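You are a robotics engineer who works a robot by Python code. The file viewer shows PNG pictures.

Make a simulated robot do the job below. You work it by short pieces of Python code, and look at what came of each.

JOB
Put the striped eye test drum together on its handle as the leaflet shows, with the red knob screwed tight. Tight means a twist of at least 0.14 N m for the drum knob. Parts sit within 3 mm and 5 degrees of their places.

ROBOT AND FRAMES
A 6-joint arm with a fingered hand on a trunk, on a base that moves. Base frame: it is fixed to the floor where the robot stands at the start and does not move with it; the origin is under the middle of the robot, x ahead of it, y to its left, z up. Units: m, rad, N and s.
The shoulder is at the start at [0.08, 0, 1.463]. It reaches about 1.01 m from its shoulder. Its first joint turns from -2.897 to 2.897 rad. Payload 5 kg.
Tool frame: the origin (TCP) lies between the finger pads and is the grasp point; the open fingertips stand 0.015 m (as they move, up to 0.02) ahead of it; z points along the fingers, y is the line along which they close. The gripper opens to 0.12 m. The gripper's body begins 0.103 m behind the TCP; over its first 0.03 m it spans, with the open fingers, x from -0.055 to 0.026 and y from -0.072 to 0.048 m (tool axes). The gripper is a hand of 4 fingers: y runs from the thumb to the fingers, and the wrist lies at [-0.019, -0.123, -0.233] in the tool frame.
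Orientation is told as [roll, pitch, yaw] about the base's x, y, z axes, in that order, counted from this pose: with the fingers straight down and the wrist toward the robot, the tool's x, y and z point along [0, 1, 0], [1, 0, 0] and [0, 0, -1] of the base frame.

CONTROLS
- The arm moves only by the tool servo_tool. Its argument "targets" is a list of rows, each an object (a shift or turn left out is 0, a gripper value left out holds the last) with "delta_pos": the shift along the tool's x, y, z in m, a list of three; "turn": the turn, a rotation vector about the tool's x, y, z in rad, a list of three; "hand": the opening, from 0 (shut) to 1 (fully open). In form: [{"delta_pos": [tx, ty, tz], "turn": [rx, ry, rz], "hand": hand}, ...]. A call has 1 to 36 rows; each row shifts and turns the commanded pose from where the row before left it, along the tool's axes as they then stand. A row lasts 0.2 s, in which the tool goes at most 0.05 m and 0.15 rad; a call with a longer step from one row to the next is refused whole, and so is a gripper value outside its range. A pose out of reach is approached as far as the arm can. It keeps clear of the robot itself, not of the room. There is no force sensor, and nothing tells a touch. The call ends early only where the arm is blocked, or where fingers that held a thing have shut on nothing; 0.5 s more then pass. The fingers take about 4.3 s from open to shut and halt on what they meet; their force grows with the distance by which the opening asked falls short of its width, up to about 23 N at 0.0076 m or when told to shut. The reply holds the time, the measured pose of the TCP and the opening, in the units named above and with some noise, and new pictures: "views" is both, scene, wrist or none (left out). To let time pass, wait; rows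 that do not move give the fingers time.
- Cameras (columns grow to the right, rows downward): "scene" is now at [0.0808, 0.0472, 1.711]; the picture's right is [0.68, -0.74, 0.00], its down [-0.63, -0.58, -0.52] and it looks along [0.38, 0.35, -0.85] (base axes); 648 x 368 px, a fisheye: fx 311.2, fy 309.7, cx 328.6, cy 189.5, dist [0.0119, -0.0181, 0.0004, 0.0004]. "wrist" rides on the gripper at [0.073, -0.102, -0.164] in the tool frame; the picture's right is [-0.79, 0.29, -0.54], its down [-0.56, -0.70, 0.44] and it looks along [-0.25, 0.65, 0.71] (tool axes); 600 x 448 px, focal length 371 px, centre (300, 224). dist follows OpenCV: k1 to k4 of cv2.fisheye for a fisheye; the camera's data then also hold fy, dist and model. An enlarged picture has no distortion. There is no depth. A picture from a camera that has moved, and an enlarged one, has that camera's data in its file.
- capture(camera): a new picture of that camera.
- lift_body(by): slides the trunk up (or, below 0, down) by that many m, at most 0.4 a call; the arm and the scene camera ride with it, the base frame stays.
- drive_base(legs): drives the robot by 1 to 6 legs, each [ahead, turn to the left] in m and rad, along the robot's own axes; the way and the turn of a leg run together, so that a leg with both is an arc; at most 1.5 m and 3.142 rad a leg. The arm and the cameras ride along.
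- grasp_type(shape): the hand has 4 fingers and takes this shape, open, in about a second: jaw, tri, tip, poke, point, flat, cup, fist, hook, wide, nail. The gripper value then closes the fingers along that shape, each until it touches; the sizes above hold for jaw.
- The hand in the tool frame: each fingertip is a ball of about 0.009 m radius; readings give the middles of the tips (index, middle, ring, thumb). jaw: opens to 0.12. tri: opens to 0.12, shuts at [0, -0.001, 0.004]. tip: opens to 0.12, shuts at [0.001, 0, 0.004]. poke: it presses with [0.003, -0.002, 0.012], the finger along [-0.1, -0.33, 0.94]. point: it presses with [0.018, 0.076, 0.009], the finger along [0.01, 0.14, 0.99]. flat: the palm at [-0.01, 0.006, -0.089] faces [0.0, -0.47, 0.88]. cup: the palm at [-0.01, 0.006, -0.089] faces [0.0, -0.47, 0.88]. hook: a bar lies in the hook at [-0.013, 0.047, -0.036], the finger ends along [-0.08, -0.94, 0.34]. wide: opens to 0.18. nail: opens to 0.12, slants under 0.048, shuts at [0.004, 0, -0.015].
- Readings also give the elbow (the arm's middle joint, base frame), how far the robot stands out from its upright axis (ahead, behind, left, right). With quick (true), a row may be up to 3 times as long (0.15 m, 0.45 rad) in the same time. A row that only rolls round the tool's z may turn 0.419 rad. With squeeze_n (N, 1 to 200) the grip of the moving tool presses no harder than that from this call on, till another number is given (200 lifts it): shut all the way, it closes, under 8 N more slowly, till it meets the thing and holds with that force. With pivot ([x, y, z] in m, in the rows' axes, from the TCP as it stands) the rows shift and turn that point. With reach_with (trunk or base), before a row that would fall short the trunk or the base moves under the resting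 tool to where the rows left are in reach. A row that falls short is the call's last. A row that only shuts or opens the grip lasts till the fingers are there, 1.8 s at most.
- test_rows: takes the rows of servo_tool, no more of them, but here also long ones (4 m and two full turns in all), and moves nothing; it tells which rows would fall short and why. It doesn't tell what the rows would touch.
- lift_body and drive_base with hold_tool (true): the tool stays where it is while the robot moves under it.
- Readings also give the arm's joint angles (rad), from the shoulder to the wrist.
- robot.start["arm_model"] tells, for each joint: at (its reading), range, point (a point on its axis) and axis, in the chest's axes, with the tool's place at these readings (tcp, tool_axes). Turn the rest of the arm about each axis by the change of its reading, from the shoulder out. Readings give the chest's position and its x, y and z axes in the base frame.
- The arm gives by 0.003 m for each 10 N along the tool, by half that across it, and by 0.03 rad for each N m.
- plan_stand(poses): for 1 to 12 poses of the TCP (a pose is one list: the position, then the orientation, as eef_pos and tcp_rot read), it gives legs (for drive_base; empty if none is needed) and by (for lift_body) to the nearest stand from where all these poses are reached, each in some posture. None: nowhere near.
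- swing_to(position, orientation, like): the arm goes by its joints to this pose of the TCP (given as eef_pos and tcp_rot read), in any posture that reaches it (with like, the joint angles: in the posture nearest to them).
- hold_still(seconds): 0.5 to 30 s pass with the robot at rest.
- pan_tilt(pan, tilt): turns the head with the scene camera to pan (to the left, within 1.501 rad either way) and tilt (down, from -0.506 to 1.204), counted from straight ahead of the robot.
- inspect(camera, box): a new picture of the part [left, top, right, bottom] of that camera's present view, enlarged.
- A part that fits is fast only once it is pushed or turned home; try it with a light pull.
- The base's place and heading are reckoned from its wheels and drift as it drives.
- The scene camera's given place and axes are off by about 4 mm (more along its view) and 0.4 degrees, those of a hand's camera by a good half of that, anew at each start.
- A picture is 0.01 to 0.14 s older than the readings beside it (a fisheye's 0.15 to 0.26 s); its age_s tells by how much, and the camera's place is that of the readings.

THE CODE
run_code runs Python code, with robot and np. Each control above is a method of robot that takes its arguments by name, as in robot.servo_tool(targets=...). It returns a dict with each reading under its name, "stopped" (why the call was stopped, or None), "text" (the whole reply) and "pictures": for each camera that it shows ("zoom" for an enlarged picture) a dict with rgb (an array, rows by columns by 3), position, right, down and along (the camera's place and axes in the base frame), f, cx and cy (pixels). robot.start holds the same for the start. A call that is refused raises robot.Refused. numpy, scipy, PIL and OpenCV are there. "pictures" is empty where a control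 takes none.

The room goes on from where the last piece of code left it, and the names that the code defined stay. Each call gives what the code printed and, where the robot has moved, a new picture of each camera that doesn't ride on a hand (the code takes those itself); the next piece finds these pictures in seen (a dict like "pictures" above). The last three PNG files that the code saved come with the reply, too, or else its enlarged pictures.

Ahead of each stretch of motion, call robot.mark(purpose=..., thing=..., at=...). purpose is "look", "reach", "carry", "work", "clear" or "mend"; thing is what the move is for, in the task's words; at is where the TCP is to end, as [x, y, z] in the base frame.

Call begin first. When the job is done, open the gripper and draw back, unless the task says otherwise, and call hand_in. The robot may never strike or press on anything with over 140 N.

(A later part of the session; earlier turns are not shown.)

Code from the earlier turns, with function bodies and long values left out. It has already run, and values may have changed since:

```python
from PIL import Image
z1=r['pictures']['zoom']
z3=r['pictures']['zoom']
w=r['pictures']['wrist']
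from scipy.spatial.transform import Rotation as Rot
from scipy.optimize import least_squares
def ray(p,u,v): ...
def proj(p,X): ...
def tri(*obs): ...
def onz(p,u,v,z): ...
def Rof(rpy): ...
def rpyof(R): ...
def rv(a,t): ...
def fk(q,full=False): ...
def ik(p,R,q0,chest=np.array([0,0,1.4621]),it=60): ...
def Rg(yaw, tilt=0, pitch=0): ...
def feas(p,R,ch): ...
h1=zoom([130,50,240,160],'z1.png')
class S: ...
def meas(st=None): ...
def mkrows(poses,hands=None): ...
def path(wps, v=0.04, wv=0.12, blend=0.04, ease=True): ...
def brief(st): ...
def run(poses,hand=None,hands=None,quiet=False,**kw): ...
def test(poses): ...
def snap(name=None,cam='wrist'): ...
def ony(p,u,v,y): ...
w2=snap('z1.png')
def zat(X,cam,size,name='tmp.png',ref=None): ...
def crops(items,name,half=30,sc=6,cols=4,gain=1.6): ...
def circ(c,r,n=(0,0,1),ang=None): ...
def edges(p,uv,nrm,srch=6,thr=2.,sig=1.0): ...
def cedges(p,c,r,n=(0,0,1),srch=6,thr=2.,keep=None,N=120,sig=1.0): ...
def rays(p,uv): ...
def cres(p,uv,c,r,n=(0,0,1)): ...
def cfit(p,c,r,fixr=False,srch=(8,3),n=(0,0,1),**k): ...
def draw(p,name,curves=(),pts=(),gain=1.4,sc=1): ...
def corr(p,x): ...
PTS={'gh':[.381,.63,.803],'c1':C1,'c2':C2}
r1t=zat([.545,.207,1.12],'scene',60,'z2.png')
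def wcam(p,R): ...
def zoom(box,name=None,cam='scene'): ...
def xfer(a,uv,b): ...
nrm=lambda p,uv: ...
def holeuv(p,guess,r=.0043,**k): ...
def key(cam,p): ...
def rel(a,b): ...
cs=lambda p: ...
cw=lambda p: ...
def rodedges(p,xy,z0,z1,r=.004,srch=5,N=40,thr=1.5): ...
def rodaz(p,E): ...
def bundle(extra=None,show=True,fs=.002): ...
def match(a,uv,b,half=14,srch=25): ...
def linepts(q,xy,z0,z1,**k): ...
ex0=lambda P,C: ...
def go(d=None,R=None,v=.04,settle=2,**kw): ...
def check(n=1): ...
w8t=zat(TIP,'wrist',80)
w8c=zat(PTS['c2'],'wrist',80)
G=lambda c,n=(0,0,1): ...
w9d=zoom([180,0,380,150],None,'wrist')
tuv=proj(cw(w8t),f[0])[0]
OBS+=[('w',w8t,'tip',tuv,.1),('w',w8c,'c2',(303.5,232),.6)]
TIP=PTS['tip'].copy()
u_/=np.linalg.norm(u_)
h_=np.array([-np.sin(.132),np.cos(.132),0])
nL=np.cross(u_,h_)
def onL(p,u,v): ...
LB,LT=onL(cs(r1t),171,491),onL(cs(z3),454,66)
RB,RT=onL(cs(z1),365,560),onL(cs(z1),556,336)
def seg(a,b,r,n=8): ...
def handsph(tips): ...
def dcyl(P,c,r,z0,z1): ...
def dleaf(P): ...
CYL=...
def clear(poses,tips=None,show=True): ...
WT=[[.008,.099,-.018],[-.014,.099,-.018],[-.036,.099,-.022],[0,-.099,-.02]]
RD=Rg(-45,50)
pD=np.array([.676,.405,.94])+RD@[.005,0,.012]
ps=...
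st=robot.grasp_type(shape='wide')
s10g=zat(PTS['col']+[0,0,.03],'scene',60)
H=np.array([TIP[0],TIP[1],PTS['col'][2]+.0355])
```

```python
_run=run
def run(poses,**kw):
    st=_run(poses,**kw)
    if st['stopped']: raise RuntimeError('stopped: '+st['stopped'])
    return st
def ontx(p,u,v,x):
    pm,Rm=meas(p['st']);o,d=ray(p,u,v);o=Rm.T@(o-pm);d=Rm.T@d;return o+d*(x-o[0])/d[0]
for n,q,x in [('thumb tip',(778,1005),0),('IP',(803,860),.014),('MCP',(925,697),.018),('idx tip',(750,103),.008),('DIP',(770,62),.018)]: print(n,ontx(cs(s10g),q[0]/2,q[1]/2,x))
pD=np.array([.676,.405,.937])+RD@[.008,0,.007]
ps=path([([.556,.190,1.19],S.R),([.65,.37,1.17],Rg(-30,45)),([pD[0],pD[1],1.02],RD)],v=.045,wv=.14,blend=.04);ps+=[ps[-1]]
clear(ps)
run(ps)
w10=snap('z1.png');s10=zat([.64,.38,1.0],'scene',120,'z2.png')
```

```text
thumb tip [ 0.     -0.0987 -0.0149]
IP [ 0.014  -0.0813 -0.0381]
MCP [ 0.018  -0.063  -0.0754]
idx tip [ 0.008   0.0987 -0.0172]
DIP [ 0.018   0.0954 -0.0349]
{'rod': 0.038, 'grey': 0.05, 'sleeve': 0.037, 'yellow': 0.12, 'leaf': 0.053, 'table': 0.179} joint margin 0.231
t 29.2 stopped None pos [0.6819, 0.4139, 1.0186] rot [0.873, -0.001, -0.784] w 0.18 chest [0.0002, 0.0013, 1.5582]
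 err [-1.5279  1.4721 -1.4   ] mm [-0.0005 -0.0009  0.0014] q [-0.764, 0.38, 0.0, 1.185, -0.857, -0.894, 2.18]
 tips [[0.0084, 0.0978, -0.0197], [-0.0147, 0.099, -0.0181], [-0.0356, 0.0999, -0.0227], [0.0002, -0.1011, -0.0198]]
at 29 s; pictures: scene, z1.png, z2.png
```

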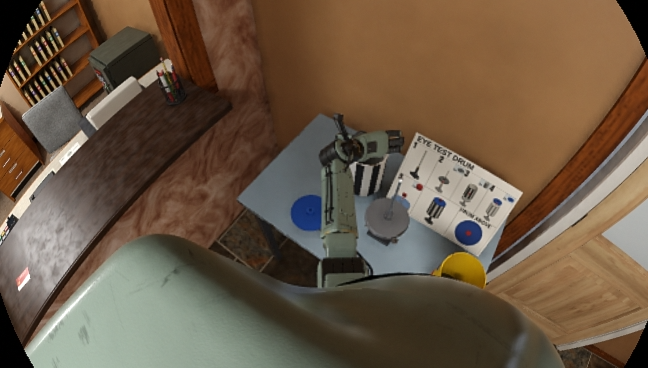

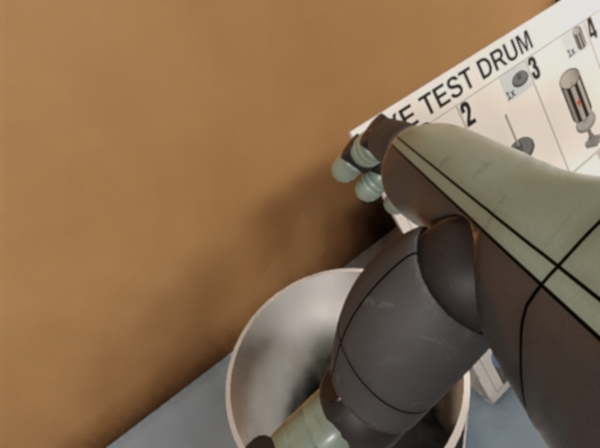

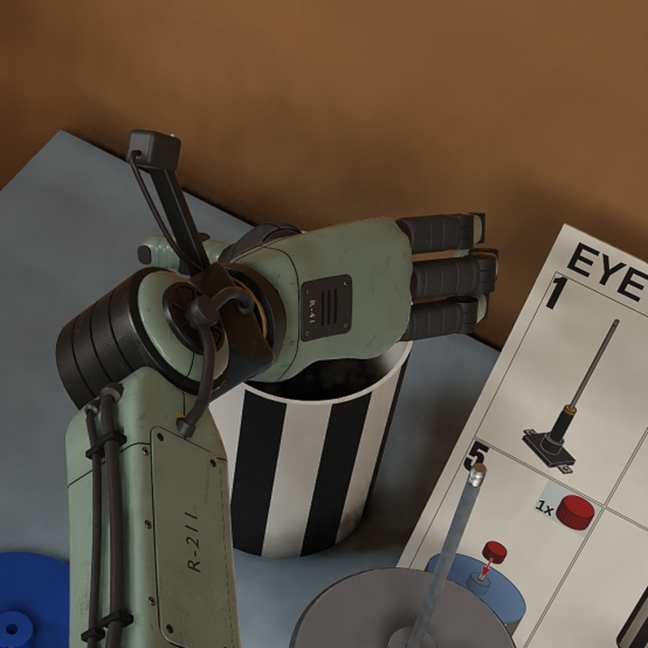

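```python
h1['st']=robot.start
for n,q,x in [('thumb tip',(257,514),0),('IP',(252,483),-.011),('MCP',(235,417),-.008)]: print(n,ontx(cs(h1),q[0],q[1],x))
wt=zoom([200,280,424,448],'z1.png','wrist')
w['st']=robot.start
for n,q,x in [('IP',(248,420),.014),('MCP',(303,363),.018)]: print('jaw open',n,ontx(cw(w),*q,x))
for n,q,x in [('IP',(262,383),.014),('MCP',(307,368),.018)]: print('tip .05',n,ontx(cw(w2),*q,x))
for n,q,x in [('IP',(255,462),.014),('MCP',(327,388),.018)]: print('wide',n,ontx(cw(w10),*q,x))
w10d=zoom([215,250,479,448],None,'wrist')
f=cfit(cw(w10d),[.676,.405,.961],.075,srch=(6,3,2),keep=lambda u,v:u<200 or (u>470 and v>250));print(f[0],f[1],len(f[2]),f[3])
draw(cw(w10d),'z2.png',[circ([.676,.405,.961],.075),circ([.676,.405,.961],.072)],sc=2);
Image.fromarray(w9d['rgb']).save('z3.png')
```

```text
thumb tip [ 0.     -0.0674 -0.0005]
IP [-0.011  -0.061  -0.0281]
MCP [-0.008  -0.048  -0.0647]
jaw open IP [ 0.014  -0.0636 -0.0247]
jaw open MCP [ 0.018  -0.0503 -0.0603]
tip .05 IP [ 0.014  -0.0485 -0.0221]
tip .05 MCP [ 0.018  -0.0511 -0.0616]
wide IP [ 0.014  -0.0781 -0.0364]
wide MCP [ 0.018  -0.0608 -0.0732]
[0.6747 0.4063 0.961 ] 0.0750729751414546 29 0.014811682370594048
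at 29 s; pictures: z1.png, z2.png, z3.png
```

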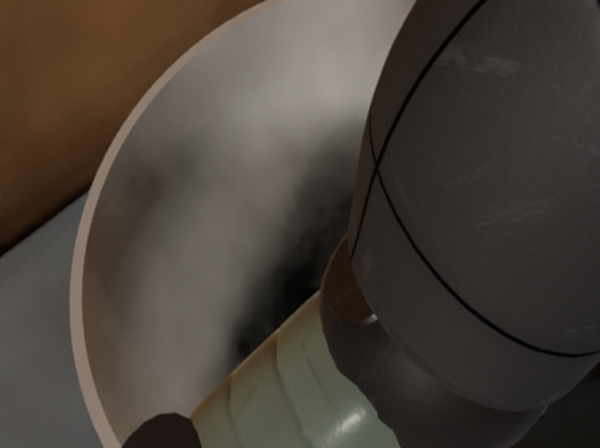

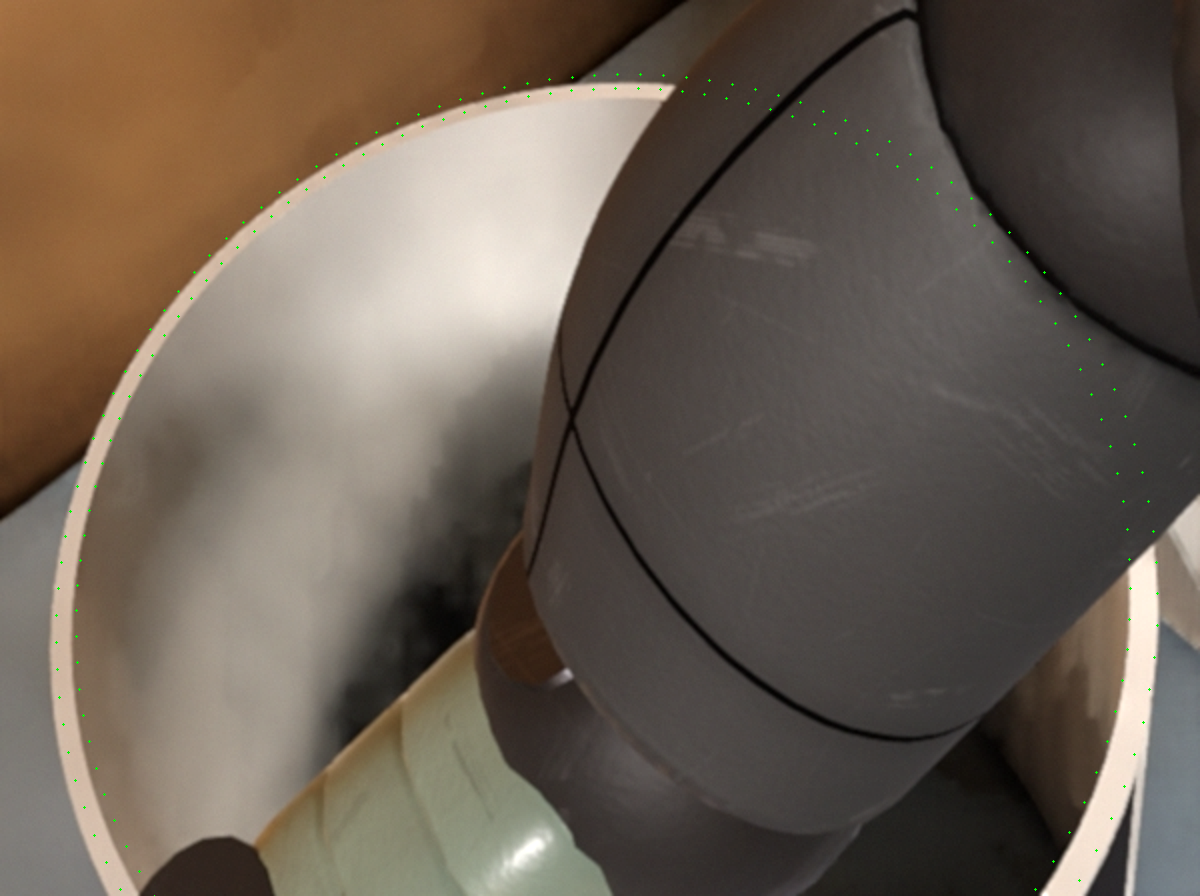

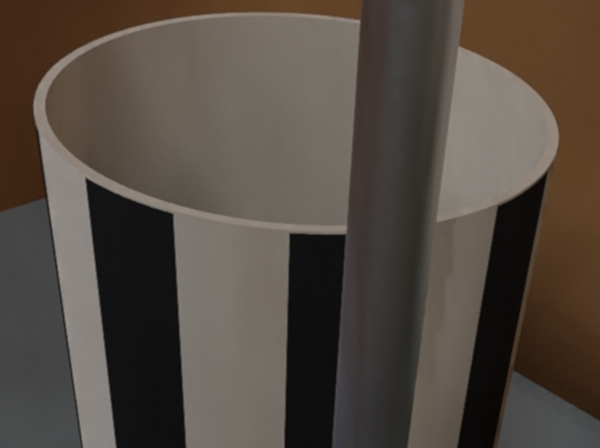

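```python
def digits(s): # s=1 wide open, 0 jaw open
    L=lambda a,b:np.array(a)*(1-s)+np.array(b)*s+[0,0,.008*s*(1-s)]
    th=seg(L((0,-.069,.002),(0,-.101,-.020)),L((.002,-.062,-.026),(.002,-.080,-.039)),.0095,10)+seg(L((.002,-.062,-.026),(.002,-.080,-.039)),L((.005,-.049,-.062),(.005,-.062,-.074)),.011,10)+seg(L((.005,-.049,-.062),(.005,-.062,-.074)),(.01,-.04,-.108),.014,8)
    out=[np.array(th)]
    for x,dz in ((.008,0),(-.014,.001),(-.036,-.004)):
        tip=L((x,.069,.004+dz),(x,.099,-.019+dz));dip=L((x,.078,-.012+dz),(x,.096,-.036+dz));pip=L((x,.068,-.045+dz),(x,.080,-.062+dz))
        out.append(np.array(seg(tip,dip,.009,6)+seg(dip,pip,.01,8)+seg(pip,(x,.035,-.098),.011,8)))
    pal=[]
    for x in (.01,-.016,-.042): pal+=seg((x,-.045,-.13),(x,.033,-.097),.017)
    return out+[np.array(pal)]
def sim(t,cx,depth):
    R=Rg(0,t) # world x = y', world y = x'
    def D(s,cy): 
        W=[np.c_[d[:,:3]@R.T,d[:,3]] for d in digits(s)];return W,[dcyl(P,(cy,cx),.075,-1,depth) for P in W]
    best=None
    for s in np.arange(1,-.3,-.02):
        cys=np.arange(-.02,.02,.0005);W,_=D(s,0);m=[min(dcyl(P,(cy,cx),.075,-1,depth).min() for P in W) for cy in cys];cy=cys[np.argmax(m)]
        if s==1: c_open=max(m);cy_open=cy
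        if max(m)<0:break
    W,d=D(s,cy);C=[]
    for P,dd in zip(W[:4],d):
        q=P[dd.argmin()];rad=np.r_[q[:2]-[cy,cx],0];rad/=np.linalg.norm(rad);c=np.r_[cy,cx,min(q[2],depth)]+.075*rad;n=c-q[:3];C.append((c,n/np.linalg.norm(n)))
    l=(C[1][0]+C[2][0])/2-C[0][0];l/=np.linalg.norm(l)
    ang=[np.degrees(np.arccos(abs(l@n))) for c,n in C]
    return f't{t} cx{cx:.3f} dep{depth:.3f} s{s:.2f} cy{cy:.4f} open {c_open:.3f}@{cy_open:.3f} angles{np.round(ang)} gaps{np.round([x.min()*1000 for x in d])} thumb c{np.round((C[0][0]-[cy,cx,depth])*1000)} idx{np.round((C[1][0]-[cy,cx,depth])*1000)}'
for t in (50,65):
    for depth in (.02,.035,.05):
        for cx in (-.025,-.015,-.005): print(sim(t,cx,depth))
for t in (50,60,65,70): print(t,[round(feas(np.array([.676,.405,.92])+Rg(y,0)[:,0]*.015,Rg(y,t),np.array([0,0,1.558]))[0],2) for y in (-50,-45,-40,-35,-30)])
```

```text
t50 cx-0.025 dep0.020 s1.00 cy-0.0015 open -0.004@-0.001 angles[62. 38. 59. 54.] gaps[-3. 13.  3.  0. -4.] thumb c[-75.  -3.   0.] idx[75. -3.  0.]
t50 cx-0.015 dep0.020 s0.90 cy0.0055 open 0.002@0.005 angles[31. 39. 46. 49.] gaps[-0.  5. -0.  2.  2.] thumb c[-74. -11.   0.] idx[75. -7.  0.]
t50 cx-0.005 dep0.020 s0.78 cy0.0070 open 0.005@0.007 angles[25.  1. 43. 18.] gaps[ 0.  1. -0.  7. 10.] thumb c[-73. -18.   0.] idx[75. -2. -4.]
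t50 cx-0.025 dep0.035 s1.00 cy0.0015 open -0.010@0.002 angles[14. 35. 28. 55.] gaps[-10.   1. -10.  -6. -10.] thumb c[-74. -12.  -0.] idx[ 74. -10.   0.]
t50 cx-0.015 dep0.035 s1.00 cy0.0030 open -0.006@0.003 angles[40. 35. 58. 55.] gaps[-6.  1. -6.  2. -2.] thumb c[-71. -23.   0.] idx[ 72. -19.   0.]
t50 cx-0.005 dep0.035 s1.00 cy0.0050 open -0.001@0.005 angles[33. 34. 48. 59.] gaps[-1.  2. -1. 10.  1.] thumb c[-68. -31.   0.] idx[ 70. -28.   0.]
t50 cx-0.025 dep0.050 s1.00 cy-0.0015 open -0.017@-0.001 angles[25. 57. 38. 56.] gaps[-17.  -8. -15.  -4. -17.] thumb c[-72. -22.  -7.] idx[ 70. -26.   0.]
t50 cx-0.015 dep0.050 s1.00 cy-0.0020 open -0.014@-0.002 angles[34. 47. 50. 55.] gaps[-14.  -7.  -8.   5. -14.] thumb c[-67. -34.  -4.] idx[ 67. -34.   0.]
t50 cx-0.005 dep0.050 s1.00 cy0.0040 open -0.007@0.004 angles[42. 53. 53. 58.] gaps[-7. -7. -3. 11. -7.] thumb c[-60. -44.   0.] idx[ 61. -44.   0.]
t65 cx-0.025 dep0.020 s1.00 cy-0.0025 open -0.010@-0.002 angles[23. 64. 40. 48.] gaps[ -9.   6.  -6.   1. -10.] thumb c[-74. -13.   0.] idx[ 69. -29.   0.]
t65 cx-0.015 dep0.020 s1.00 cy0.0010 open -0.004@0.001 angles[35. 62. 42. 45.] gaps[-4.  7. -1.  7. -4.] thumb c[-71. -24.   0.] idx[ 65. -38.   0.]
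t65 cx-0.005 dep0.020 s0.80 cy0.0070 open 0.003@0.005 angles[31. 32. 43. 13.] gaps[ 0.  1. -0.  6.  2.] thumb c[-68. -32.   0.] idx[ 70. -26.   0.]
t65 cx-0.025 dep0.035 s1.00 cy-0.0025 open -0.014@-0.002 angles[34. 41. 49. 53.] gaps[-14.  -6.  -8.   1. -14.] thumb c[-66. -35.  -3.] idx[ 66. -35.   0.]
t65 cx-0.015 dep0.035 s1.00 cy0.0030 open -0.007@0.003 angles[41. 47. 49. 53.] gaps[-7. -6. -3.  6. -7.] thumb c[-59. -46.   0.] idx[ 60. -44.   0.]
t65 cx-0.005 dep0.035 s1.00 cy0.0035 open -0.001@0.004 angles[46. 53. 48. 52.] gaps[-0. -1.  5. 14.  1.] thumb c[-55. -51.   0.] idx[ 51. -55.   0.]
t65 cx-0.025 dep0.050 s1.00 cy-0.0015 open -0.017@-0.001 angles[43. 41. 45. 50.] gaps[-17. -15.  -8.   0. -17.] thumb c[-59. -46. -11.] idx[ 52. -54.  -6.]
t65 cx-0.015 dep0.050 s1.00 cy-0.0050 open -0.014@-0.005 angles[48. 48. 47. 50.] gaps[-13.  -5.   2.  11. -14.] thumb c[-56. -49. -14.] idx[ 43. -61.  -4.]
t65 cx-0.005 dep0.050 s1.00 cy-0.0035 open -0.005@-0.003 angles[50. 50. 49. 52.] gaps[-5.  2.  9. 18. -5.] thumb c[-52. -54. -14.] idx[ 44. -61.  -6.]
50 [np.float64(0.22), np.float64(0.34), np.float64(0.47), np.float64(0.6), np.float64(0.76)]
60 [np.float64(-0.34), np.float64(0.47), np.float64(0.57), np.float64(0.63), np.float64(0.66)]
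65 [-9, np.float64(-0.6), np.float64(-0.46), np.float64(-0.46), np.float64(-0.56)]
70 [-9, -9, -9, np.float64(-0.95), np.float64(-0.87)]
at 29 s; pictures: none, as the robot has not moved
```

```python
def sim(t,ph,cx,depth):
    R=Rg(0,t,ph)
    def D(s): return [np.c_[d[:,:3]@R.T,d[:,3]] for d in digits(s)]
    cys=np.arange(-.01,.03,.0005)
    for s in np.arange(1,-.3,-.03):
        W=D(s);A=np.vstack(W);m=[dcyl(A,(cy,cx),.075,-1,depth).min() for cy in cys];cy=cys[np.argmax(m)]
        if s==1: c_open=max(m);cy_open=cy
        if max(m)<0:break
    d=[dcyl(P,(cy,cx),.075,-1,depth) for P in W];C=[]
    for P,dd in zip(W[:4],d):
        q=P[dd.argmin()];rad=np.r_[q[:2]-[cy,cx],0];rad/=np.linalg.norm(rad);c=np.r_[cy,cx,min(q[2],depth)]+.075*rad;n=c-q[:3];C.append((c,n/np.linalg.norm(n)))
    l=(C[1][0]+C[2][0])/2-C[0][0];l/=np.linalg.norm(l)
    ang=[np.degrees(np.arccos(abs(l@n))) for c,n in C]
    return f't{t} ph{ph} cx{cx:.3f} dep{depth:.3f} s{s:.2f} cy{cy:.4f} open {c_open:.3f}@{cy_open:.3f} angles{np.round(ang)} gaps{np.round([x.min()*1000 for x in d])} thumb c{np.round((C[0][0]-[cy,cx,depth])*1000)} tips below rim{np.round([(depth-P[0,2])*1000 for P in W[:4]])}'
for t in (45,):
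  for ph in (-3,0,3):
    for depth in (.008,.012,.016):
        for cx in (-.016,-.008): print(sim(t,ph,cx,depth))
for t in (40,45,50): print(t,[round(feas(np.array([.542,.206,1.322])+Rg(y,0)[:,0]*.013-Rg(y,0)[:,1]*.005,Rg(y,t),np.array([0,0,1.558]))[0],2) for y in (-30,-20,-10,0,10,20,30)])
```

```text
t45 ph-3 cx-0.016 dep0.008 s0.52 cy0.0000 open 0.013@-0.001 angles[37. 14. 15.  8.] gaps[-0.  3. -1.  1. 15.] thumb c[-75.   7.   0.] tips below rim[-2.  3. 19. 31.]
t45 ph-3 cx-0.008 dep0.008 s0.52 cy0.0005 open 0.014@-0.000 angles[33.  7.  6. 18.] gaps[-0.  1. -0.  3. 19.] thumb c[-75.  -1.   0.] tips below rim[-2.  3. 19. 31.]
t45 ph-3 cx-0.016 dep0.012 s0.61 cy0.0005 open 0.010@-0.000 angles[46. 13. 19. 39.] gaps[-0.  5. -0.  3. 12.] thumb c[-75.   3.   0.] tips below rim[ 1.  5. 21. 33.]
t45 ph-3 cx-0.008 dep0.012 s0.58 cy0.0020 open 0.011@0.001 angles[40.  8. 22. 15.] gaps[-0.  1.  0.  3. 16.] thumb c[-75.  -4.   0.] tips below rim[ 1.  6. 22. 34.]
t45 ph-3 cx-0.016 dep0.016 s0.70 cy0.0015 open 0.007@0.002 angles[54. 28. 21. 43.] gaps[-0.  5. -0.  2.  8.] thumb c[-75.  -1.   0.] tips below rim[ 3.  8. 24. 36.]
t45 ph-3 cx-0.008 dep0.016 s0.64 cy0.0030 open 0.008@0.003 angles[46.  7. 25. 16.] gaps[-0.  2. -0.  4. 13.] thumb c[-75.  -8.   0.] tips below rim[ 4.  9. 25. 37.]
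t45 ph0 cx-0.016 dep0.008 s0.55 cy0.0020 open 0.011@0.002 angles[38. 18. 25. 10.] gaps[-0.  1. -1.  1. 16.] thumb c[-75.   3.   0.] tips below rim[ 2. -2. 14. 26.]
t45 ph0 cx-0.008 dep0.008 s0.55 cy0.0020 open 0.012@0.003 angles[35. 18.  7. 19.] gaps[-0.  0. -0.  3. 20.] thumb c[-75.  -4.   0.] tips below rim[ 2. -2. 14. 26.]
t45 ph0 cx-0.016 dep0.012 s0.64 cy0.0025 open 0.008@0.003 angles[46. 11. 29. 49.] gaps[-0.  3. -1.  3. 13.] thumb c[-75.  -1.   0.] tips below rim[ 5.  0. 16. 28.]
t45 ph0 cx-0.008 dep0.012 s0.61 cy0.0035 open 0.009@0.005 angles[42.  6. 28. 17.] gaps[-0.  0. -0.  4. 17.] thumb c[-75.  -8.   0.] tips below rim[ 5.  1. 17. 29.]
t45 ph0 cx-0.016 dep0.016 s0.76 cy0.0035 open 0.005@0.005 angles[65.  7. 34. 44.] gaps[-0.  5. -0.  3.  9.] thumb c[-75.  -7.   0.] tips below rim[ 7.  2. 18. 30.]
t45 ph0 cx-0.008 dep0.016 s0.70 cy0.0050 open 0.007@0.006 angles[57.  2. 33. 18.] gaps[-0.  1. -0.  5. 13.] thumb c[-74. -13.   0.] tips below rim[ 8.  3. 19. 31.]
t45 ph3 cx-0.016 dep0.008 s0.61 cy0.0035 open 0.010@0.005 angles[38. 42.  3. 15.] gaps[ 0.  3. -0.  2. 18.] thumb c[-75.  -0.   0.] tips below rim[ 6. -8.  8. 20.]
t45 ph3 cx-0.008 dep0.008 s0.58 cy0.0030 open 0.010@0.005 angles[39. 44.  8. 20.] gaps[-1.  2. -0.  4. 21.] thumb c[-75.  -7.   0.] tips below rim[ 6. -7.  9. 21.]
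t45 ph3 cx-0.016 dep0.012 s0.70 cy0.0050 open 0.007@0.007 angles[56. 30. 26. 36.] gaps[-0.  3.  0.  3. 14.] thumb c[-75.  -6.   0.] tips below rim[ 9. -6. 11. 23.]
t45 ph3 cx-0.008 dep0.012 s0.64 cy0.0050 open 0.009@0.007 angles[53. 32. 10. 22.] gaps[-1.  0. -0.  4. 17.] thumb c[-74. -13.   0.] tips below rim[ 9. -5. 12. 24.]
t45 ph3 cx-0.016 dep0.016 s0.79 cy0.0060 open 0.005@0.007 angles[35. 18. 31. 56.] gaps[-0.  3. -0.  3. 10.] thumb c[-75.  -7.   0.] tips below rim[11. -4. 13. 25.]
t45 ph3 cx-0.008 dep0.016 s0.73 cy0.0065 open 0.007@0.007 angles[32. 15. 28. 20.] gaps[-0.  0. -0.  6. 14.] thumb c[-74. -13.   0.] tips below rim[12. -2. 14. 26.]
40 [np.float64(0.07), np.float64(0.07), np.float64(0.1), np.float64(0.12), np.float64(0.11), np.float64(0.08), np.float64(0.04)]
45 [np.float64(0.05), np.float64(0.06), np.float64(0.1), np.float64(0.16), np.float64(0.18), np.float64(0.14), np.float64(0.09)]
50 [np.float64(0.03), np.float64(0.05), np.float64(0.1), np.float64(0.17), np.float64(0.25), np.float64(0.19), np.float64(0.13)]
at 29 s; pictures: none, as the robot has not moved
```

```python
SL=np.array([.6755,.4055])
def wallpose(c,ztop,yaw,t,dep=.028,sag=0):
    R=Rg(yaw,t);pin=np.r_[np.array(c[:2])+.0735*R[:2,1],ztop-dep];R=R@Rot.from_euler('x',np.radians(sag)).as_matrix()
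    return pin-R@np.array([-.002,0,.004]),R
TT=[[.008,.025,.005],[-.014,.025,.005],[-.036,.017,-.033],[0,-.025,.004]]
sl=CYL.pop('sleeve')
for t in (35,45):
    for yaw in (-40,-50,-60,-70): print(t,yaw,end=' ');clear([wallpose(SL,.961,yaw,t)],TT)
    for sag in (0,8,16): print('top',t,sag,[round(float(feas(*wallpose(TIP,1.345,y,t,sag=sag),np.array([0,0,1.558]))[0]),2) for y in (-50,-40,-30,-20,-10,0,10,20,30)])
    print('seat',end=' ');clear([wallpose(TIP,1.088,0,t)],TT)
```

```text
35 -40 {'rod': 0.041, 'grey': 0.108, 'yellow': 0.293, 'leaf': 0.007, 'table': 0.153} joint margin 0.804
35 -50 {'rod': 0.065, 'grey': 0.097, 'yellow': 0.31, 'leaf': 0.016, 'table': 0.153} joint margin 0.772
35 -60 {'rod': 0.088, 'grey': 0.086, 'yellow': 0.304, 'leaf': 0.023, 'table': 0.153} joint margin 0.682
35 -70 {'rod': 0.085, 'grey': 0.071, 'yellow': 0.303, 'leaf': 0.028, 'table': 0.153} joint margin 0.479
top 35 0 [0.02, 0.06, 0.1, 0.13, 0.15, 0.16, 0.15, 0.14, 0.11]
top 35 8 [-0.05, -0.02, 0.01, 0.04, 0.06, 0.06, 0.06, 0.04, 0.01]
top 35 16 [-0.12, -0.08, -0.05, -0.03, -0.02, -0.01, -0.02, -0.04, -0.07]
seat {'rod': 0.018, 'grey': 0.143, 'yellow': 0.21, 'leaf': 0.149, 'table': 0.28} joint margin 0.743
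45 -40 {'rod': 0.025, 'grey': 0.086, 'yellow': 0.27, 'leaf': 0.005, 'table': 0.152} joint margin 0.833
45 -50 {'rod': 0.057, 'grey': 0.078, 'yellow': 0.29, 'leaf': 0.015, 'table': 0.152} joint margin 0.664
45 -60 {'rod': 0.082, 'grey': 0.067, 'yellow': 0.296, 'leaf': 0.023, 'table': 0.152} joint margin 0.471
45 -70 {'rod': 0.077, 'grey': 0.061, 'yellow': 0.296, 'leaf': 0.029, 'table': 0.152} joint margin 0.28
top 45 0 [0.11, 0.13, 0.17, 0.23, 0.3, 0.29, 0.27, 0.23, 0.19]
top 45 8 [0.11, 0.15, 0.19, 0.21, 0.21, 0.19, 0.17, 0.14, 0.09]
top 45 16 [0.09, 0.11, 0.13, 0.13, 0.13, 0.11, 0.09, 0.05, 0.0]
seat {'rod': 0.024, 'grey': 0.142, 'yellow': 0.185, 'leaf': 0.144, 'table': 0.279} joint margin 0.802
at 29 s; pictures: none, as the robot has not moved
```

```python
pW,RW=wallpose(SL,.961,-58,45)
robot.mark(purpose='reach',thing='striped drum sleeve',at=pW.tolist())
st=robot.grasp_type(shape='tri');S.st=st;brief(st)
ps=path([(pW+[0,0,.062],RW)],v=.02);ps+=[ps[-1]]*2
clear(ps[3:],TT);clear(ps[:3])
```

```text
t 30.1 stopped None pos [0.6817, 0.4142, 1.0186] rot [0.87, -0.003, -0.783] w 0.1185 chest [0.0002, 0.0016, 1.5582]
 err [-1.7279  1.7721 -1.4   ] mm [-0.004  -0.0002  0.0024] q [-0.764, 0.382, 0.0, 1.185, -0.855, -0.895, 2.175]
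 tips [[0.0102, 0.069, 0.004], [-0.0106, 0.0711, 0.0042], [-0.0333, -0.0081, -0.061], [0.0021, -0.0709, 0.0018]]
{'rod': 0.079, 'grey': 0.124, 'yellow': 0.306, 'leaf': 0.045, 'table': 0.214} joint margin 0.736
{'rod': 0.093, 'grey': 0.135, 'yellow': 0.318, 'leaf': 0.037, 'table': 0.227} joint margin 0.783
at 30 s; pictures: scene
```

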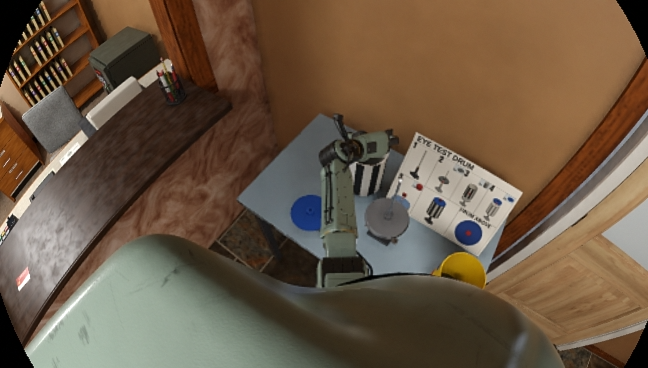

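```python
pW=pW-RW@[.002,0,0]
ps=path([(pW+[0,0,.058],RW)],v=.01);ps+=[ps[-1]]*1
run(ps,hand=0.25)
w11=snap();s11=zat([.70,.35,.97],'scene',90,'z2.png')
f=cfit(cw(w11),[*SL,.961],.075,srch=(4,2,2),keep=lambda u,v:u<290 and (v<340 or u<215));print(f[0],f[1],len(f[2]),f[3])
draw(cw(w11),'z1.png',[circ([*SL,.961],.075),circ([*SL,.961],.072)],sc=2);
pm,Rm=meas();print([pm+Rm@t for t in S.st['fingertips']],np.linalg.norm((pm+Rm@[0,0,.004])[:2]-f[0][:2]))
```

```text
t 32.7 stopped None pos [0.7114, 0.3432, 0.9928] rot [0.783, -0.003, -1.01] w 0.0287 chest [0.0003, 0.0016, 1.5582]
 err [-0.6504  1.5304 -1.0284] mm [-0.0038  0.0004  0.0023] q [-0.703, 0.438, 0.0, 1.065, -0.909, -1.037, 2.281]
 tips [[0.0109, 0.0241, 0.0054], [-0.012, 0.0237, 0.0055], [-0.033, -0.0078, -0.0657], [0.0001, -0.0248, 0.0038]]
[0.6749 0.4064 0.961 ] 0.07555306529280548 18 0.06134406590521668
[array([0.734 , 0.3289, 0.9967]), array([0.7201, 0.3206, 0.9805]), array([0.6482, 0.3128, 1.0161]), array([0.7005, 0.3657, 0.9901])] 0.07291358543432638
at 33 s; pictures: scene, z2.png, z1.png
```

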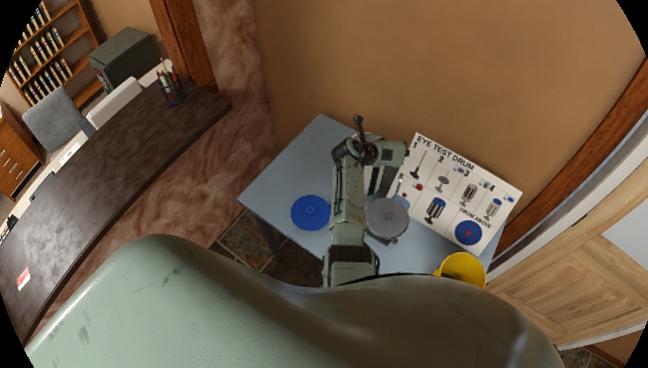

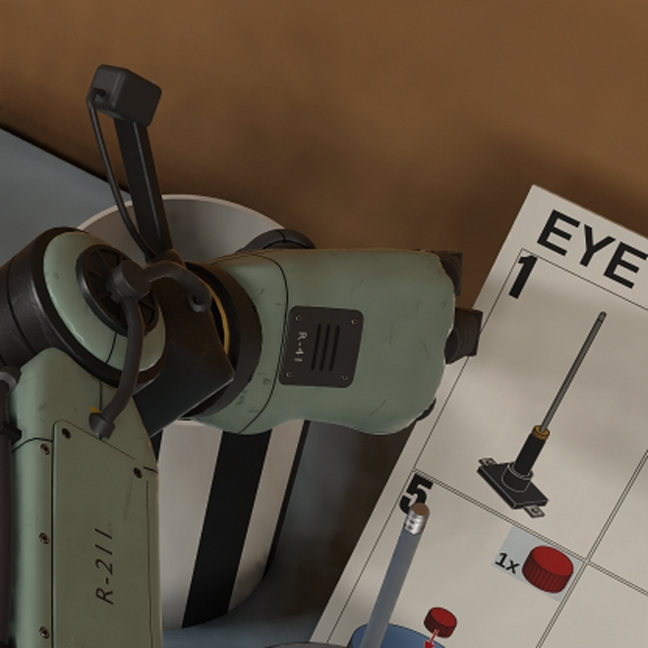

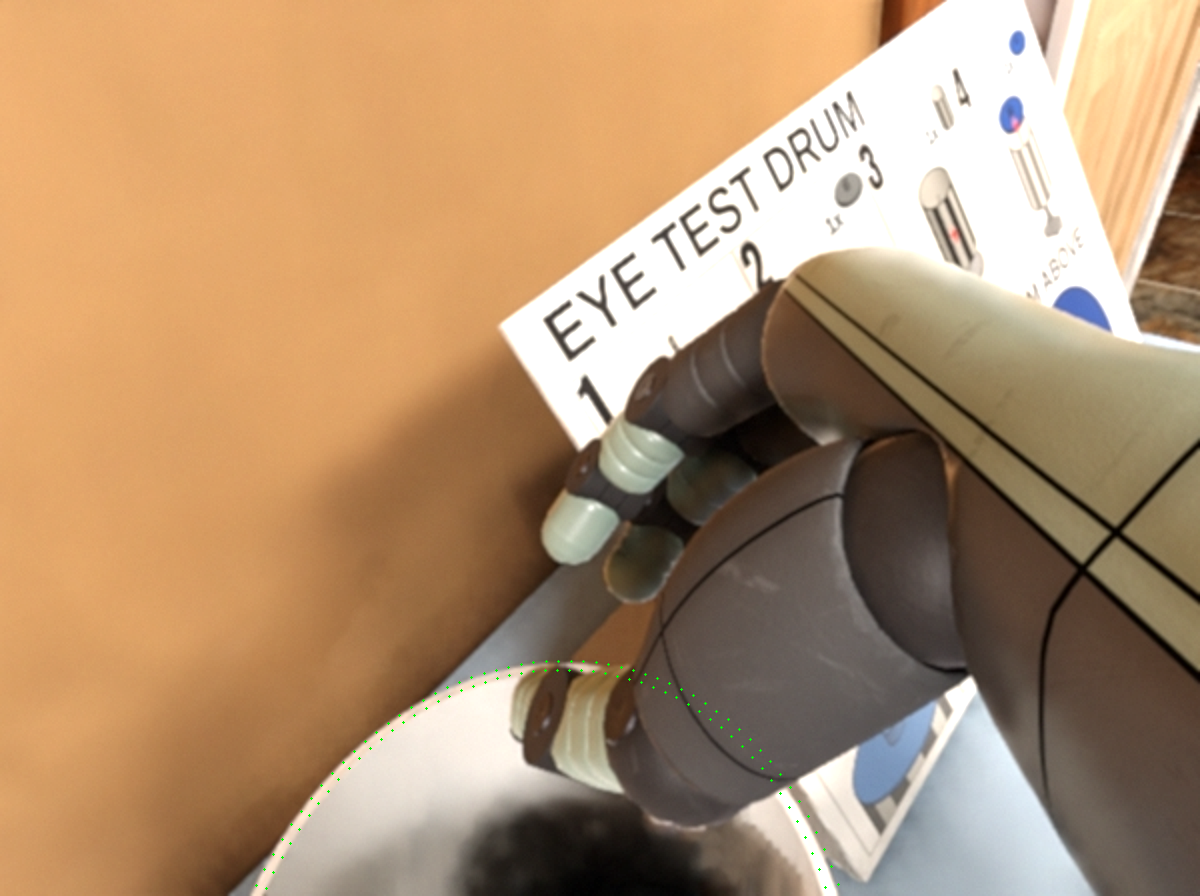

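```python
run(path([(pW,RW)],v=.02),hand=0.2)
run([(S.p,S.R)],hand=0.0,squeeze_n=200)
w12=snap('z1.png')
robot.mark(purpose='carry',thing='striped drum sleeve',at=wallpose(TIP,1.088,0,45)[0].tolist())
go([0,0,.05],v=.012)
w13=snap();s13=zat([.675,.405,.92],'scene',90)
SG=lambda c,n=(0,0,1):[circ(c,.075,n),circ(c,.072,n),circ(np.array(c)-.2*np.array(n),.075,n)]
draw(cw(w13),'z2.png',SG([*SL,1.011]),sc=2,gain=1);draw(cs(s13),'z3.png',SG([*SL,1.011]),sc=2);
```

```text
t 34.1 stopped None pos [0.7121, 0.3425, 0.9342] rot [0.784, -0.008, -1.009] w 0.0257 chest [0.0002, 0.0015, 1.5582]
 err [ 0.0496  0.8304 -1.6284] mm [-0.0075 -0.0031  0.0033] q [-0.703, 0.499, 0.0, 0.784, -1.033, -0.911, 2.501]
 tips [[0.0103, 0.0211, 0.0051], [-0.0111, 0.0206, 0.004], [-0.0326, -0.0077, -0.0648], [-0.0002, -0.0227, 0.003]]
t 35.8 stopped None pos [0.7118, 0.3427, 0.9339] rot [0.781, -0.006, -1.006] w 0.0013 chest [0.0002, 0.0017, 1.5582]
 err [-0.2504  1.0304 -1.9284] mm [-0.0074  0.0005  0.0063] q [-0.703, 0.499, 0.0, 0.784, -1.031, -0.913, 2.499]
 tips [[0.0094, 0.0076, 0.0027], [-0.0106, 0.0073, 0.0043], [-0.0334, -0.0079, -0.0668], [-0.0001, -0.0095, 0.0033]]
t 38.1 stopped None pos [0.7119, 0.3434, 0.9853] rot [0.782, -0.004, -1.009] w 0.0006 chest [0.0007, 0.0018, 1.5582]
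 err [-0.1504  1.7304 -0.5284] mm [-0.0052  0.0008  0.0033] q [-0.703, 0.443, 0.0, 1.035, -0.918, -1.021, 2.306]
 tips [[0.0098, 0.0058, 0.0029], [-0.0149, 0.0068, 0.0038], [-0.0328, -0.0057, -0.0769], [-0.0015, -0.0081, 0.0037]]
at 38 s; pictures: scene, z1.png, z2.png, z3.png
```

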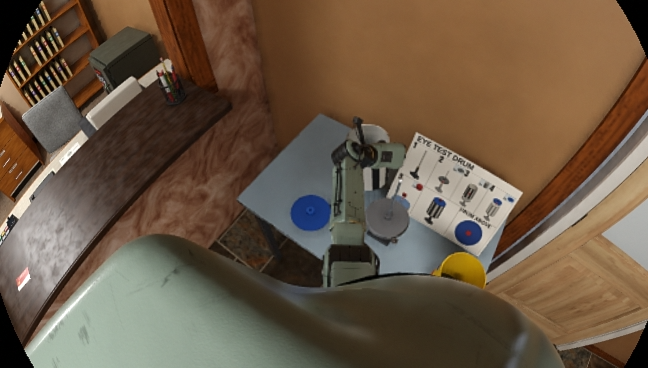

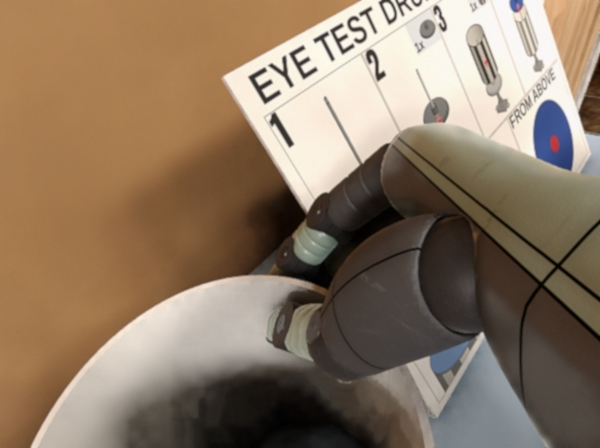

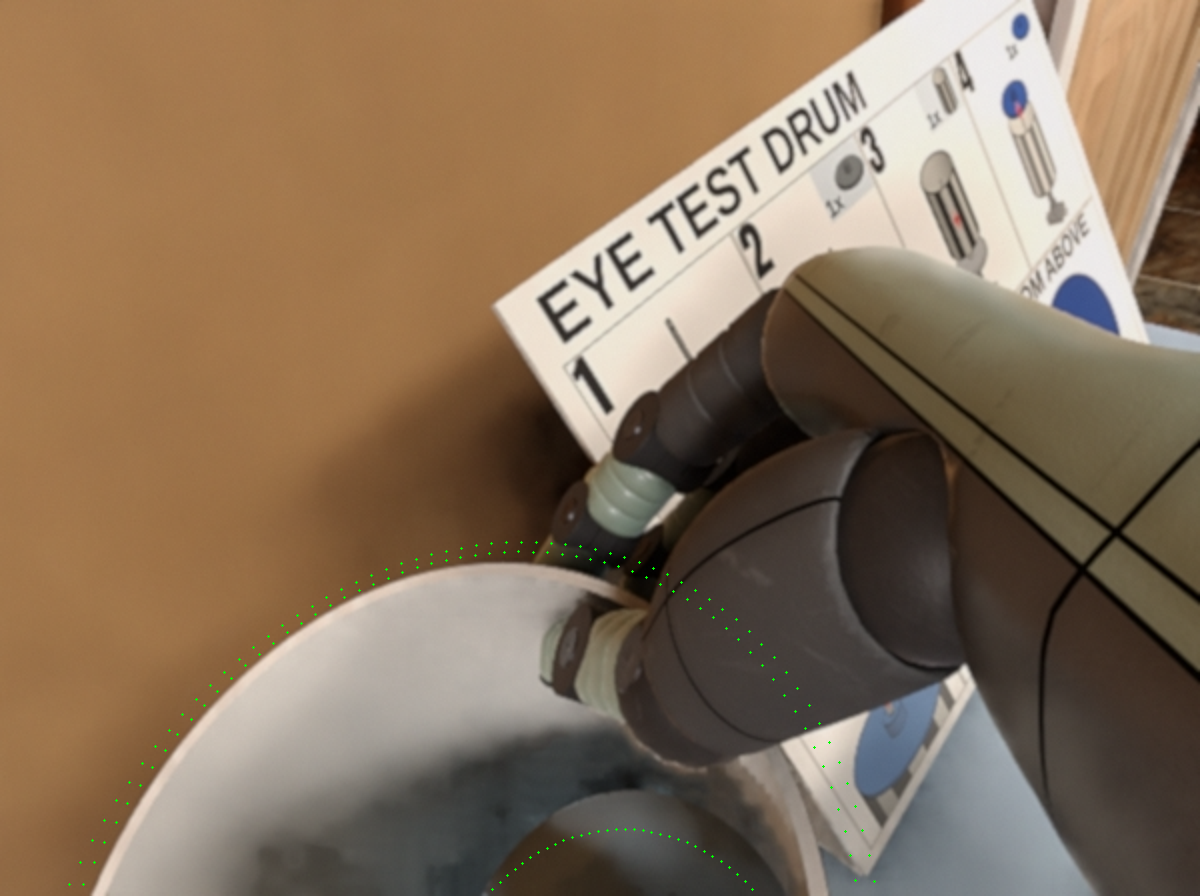

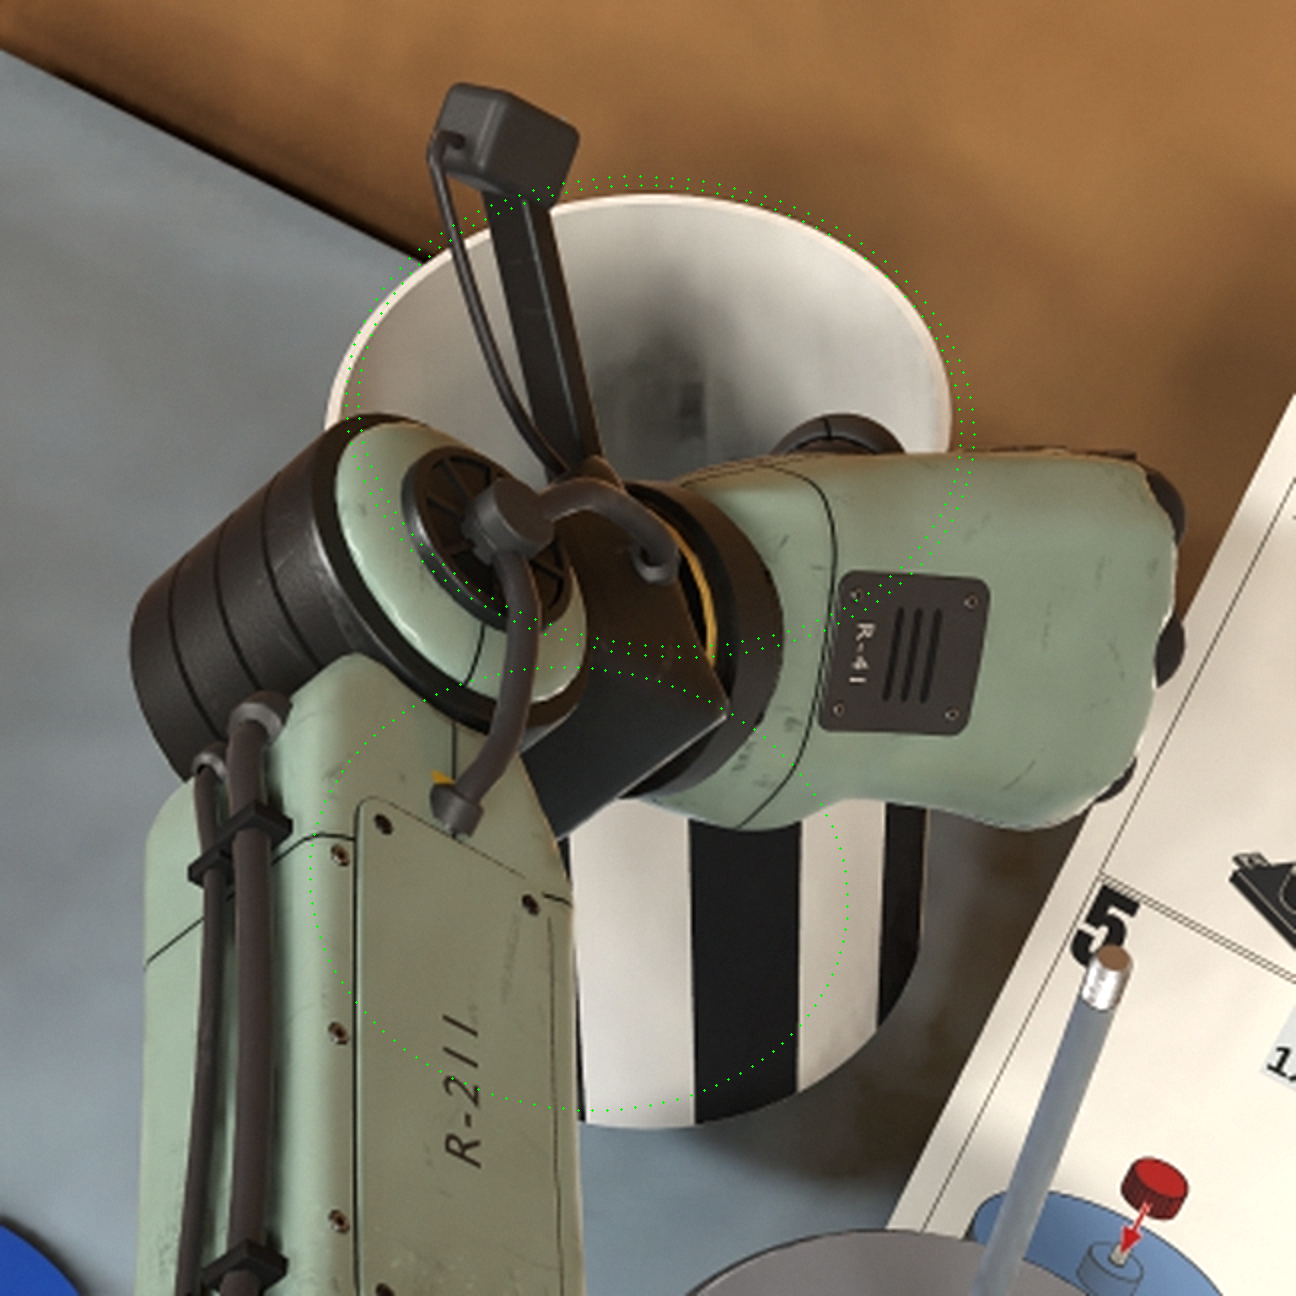

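```python
def nvec(x): n=np.array([x[0],x[1],1.]);return n/np.linalg.norm(n)
def sfit(data,x0):
    f=least_squares(lambda x:np.concatenate([cres(p,np.array(uv,float),x[:3]-d*nvec(x[3:]),r,nvec(x[3:]))*1000 for p,uv,d,r in data]),x0,loss='cauchy',f_scale=.5,x_scale=.001)
    print('fit',f.x,'bottom',f.x[:3]-.2*nvec(f.x[3:]),'n',len(f.fun),'med',np.median(np.abs(f.fun)).round(3));return f.x
def srefit(spec,x,srch=(3,2)):
    for s_ in srch:
        data=[(p,cedges(p,x[:3]-d*nvec(x[3:]),r,nvec(x[3:]),s_,keep=k,N=180),d,r) for p,d,r,k in spec];x=sfit([a for a in data if len(a[1])],x)
    return x
a,b=cw(w13),cs(s13)
x=sfit([(a,np.array([(91,894),(160,762),(260,659),(400,576),(510,562),(640,602),(828,890)])/2,0,.075),(a,np.array([(487,890),(540,822),(625,790),(715,820),(782,890)])/2,.2,.072),
 (b,np.array([(326,415),(420,256),(660,194),(870,262),(952,420)])/2,0,.075),(b,np.array([(590,1123),(695,1124),(798,1092),(878,1029),(918,950)])/2,.2,.075)],np.r_[SL,1.01,0,0])
pm,Rm=meas();SC=Rm.T@(x[:3]-pm);SN=Rm.T@nvec(x[3:]);print(SC,SN)
draw(a,'z2.png',SG(x[:3],nvec(x[3:])),gain=1);draw(b,'z3.png',SG(x[:3],nvec(x[3:])));
def align(R,nT):
    n=R@nT;ax=np.cross(n,[0,0,1]);return Rot.from_rotvec(ax/np.linalg.norm(ax)*np.arcsin(np.linalg.norm(ax))).as_matrix()@R
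def spose(c,ztop,yaw):
    R=align(Rg(yaw,45),SN);return np.r_[c[:2],ztop]-R@SC,R
print([(y,round(float(feas(*spose(TIP,1.345,y),np.array([0,0,1.558]))[0]),2)) for y in (-40,-30,-20,-10,0,10,20,30)])
```

```text
fit [ 0.6776  0.4134  1.0005 -0.0527  0.1256] bottom [0.6881 0.3885 0.8023] n 22 med 0.31
[ 0.0168 -0.0775 -0.0052] [ 0.7143 -0.1292 -0.6878]
[(-40, 0.13), (-30, 0.18), (-20, 0.19), (-10, 0.2), (0, 0.19), (10, 0.18), (20, 0.15), (30, 0.11)]
at 38 s; pictures: z2.png, z3.png
```

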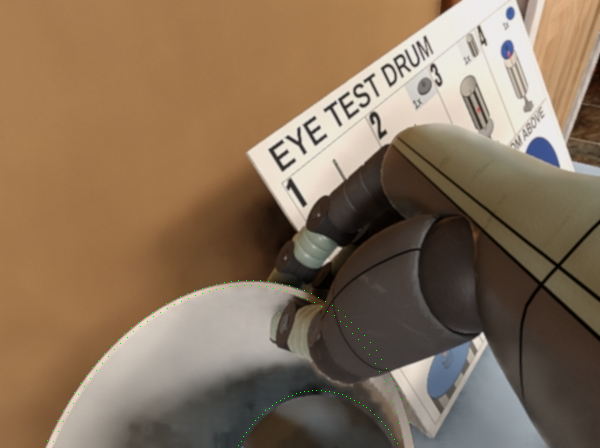

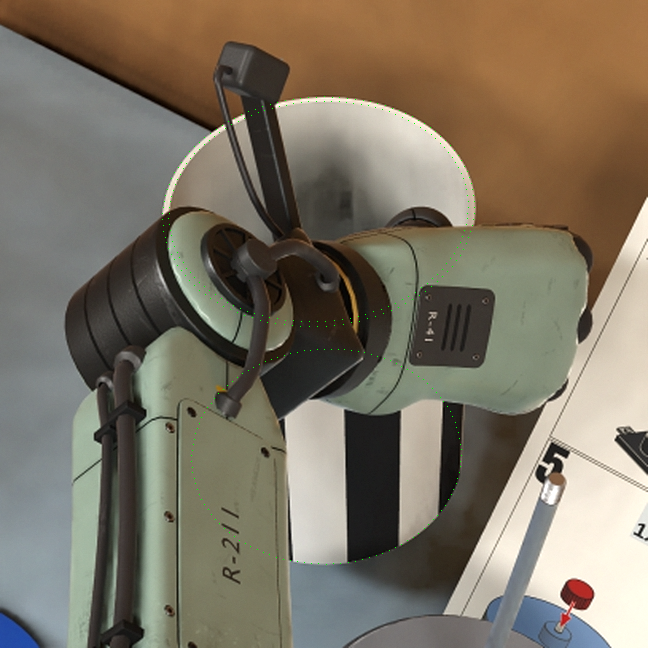

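```python
ps=path([spose([.672,.40],1.13,-48),spose([.65,.36],1.28,-25),spose([.61,.30],1.352,-10)],v=.035,wv=.1,blend=.08);ps+=[ps[-1]]*2
clear(ps);test(ps+[spose(TIP,1.35,5),spose(TIP,1.088,10)])
run(ps)
def slook():
    pm,Rm=meas();c=pm+Rm@SC;n=Rm@SN
    a=cw(zoom([30,140,441,448],None,'wrist'));b=cs(zat(c-.1*n,'scene',130 if c[2]>1.25 else 100))
    return a,b,np.r_[c,n[:2]/n[2]]
a,b,x=slook()
draw(a,'z2.png',SG(x[:3],nvec(x[3:])),gain=1,sc=2);draw(b,'z3.png',SG(x[:3],nvec(x[3:])),sc=2);
```

```text
{'rod': 0.064, 'grey': 0.123, 'yellow': 0.274, 'leaf': 0.059, 'table': 0.212} joint margin 0.349
17 every row is in reach
fingertips at the last pose, as now bent (base frame): [[0.622, 0.222, 1.067], [0.624, 0.206, 1.048], [0.629, 0.135, 1.093], [0.608, 0.211, 1.06]]
t 41.2 stopped None pos [0.6832, 0.2802, 1.3255] rot [0.806, 0.126, -0.174] w 0.0002 chest [0.0007, 0.0016, 1.5582]
 err [ 0.9022  0.9128 -0.9424] mm [ 0.001  -0.0038 -0.0009] q [-0.248, 0.569, 0.0, 1.943, 0.318, -1.653, 0.922]
 tips [[0.0117, 0.0052, 0.0026], [-0.0108, 0.009, 0.0046], [-0.0332, -0.0047, -0.0783], [-0.0014, -0.0102, 0.0029]]
at 41 s; pictures: scene, z2.png, z3.png
```

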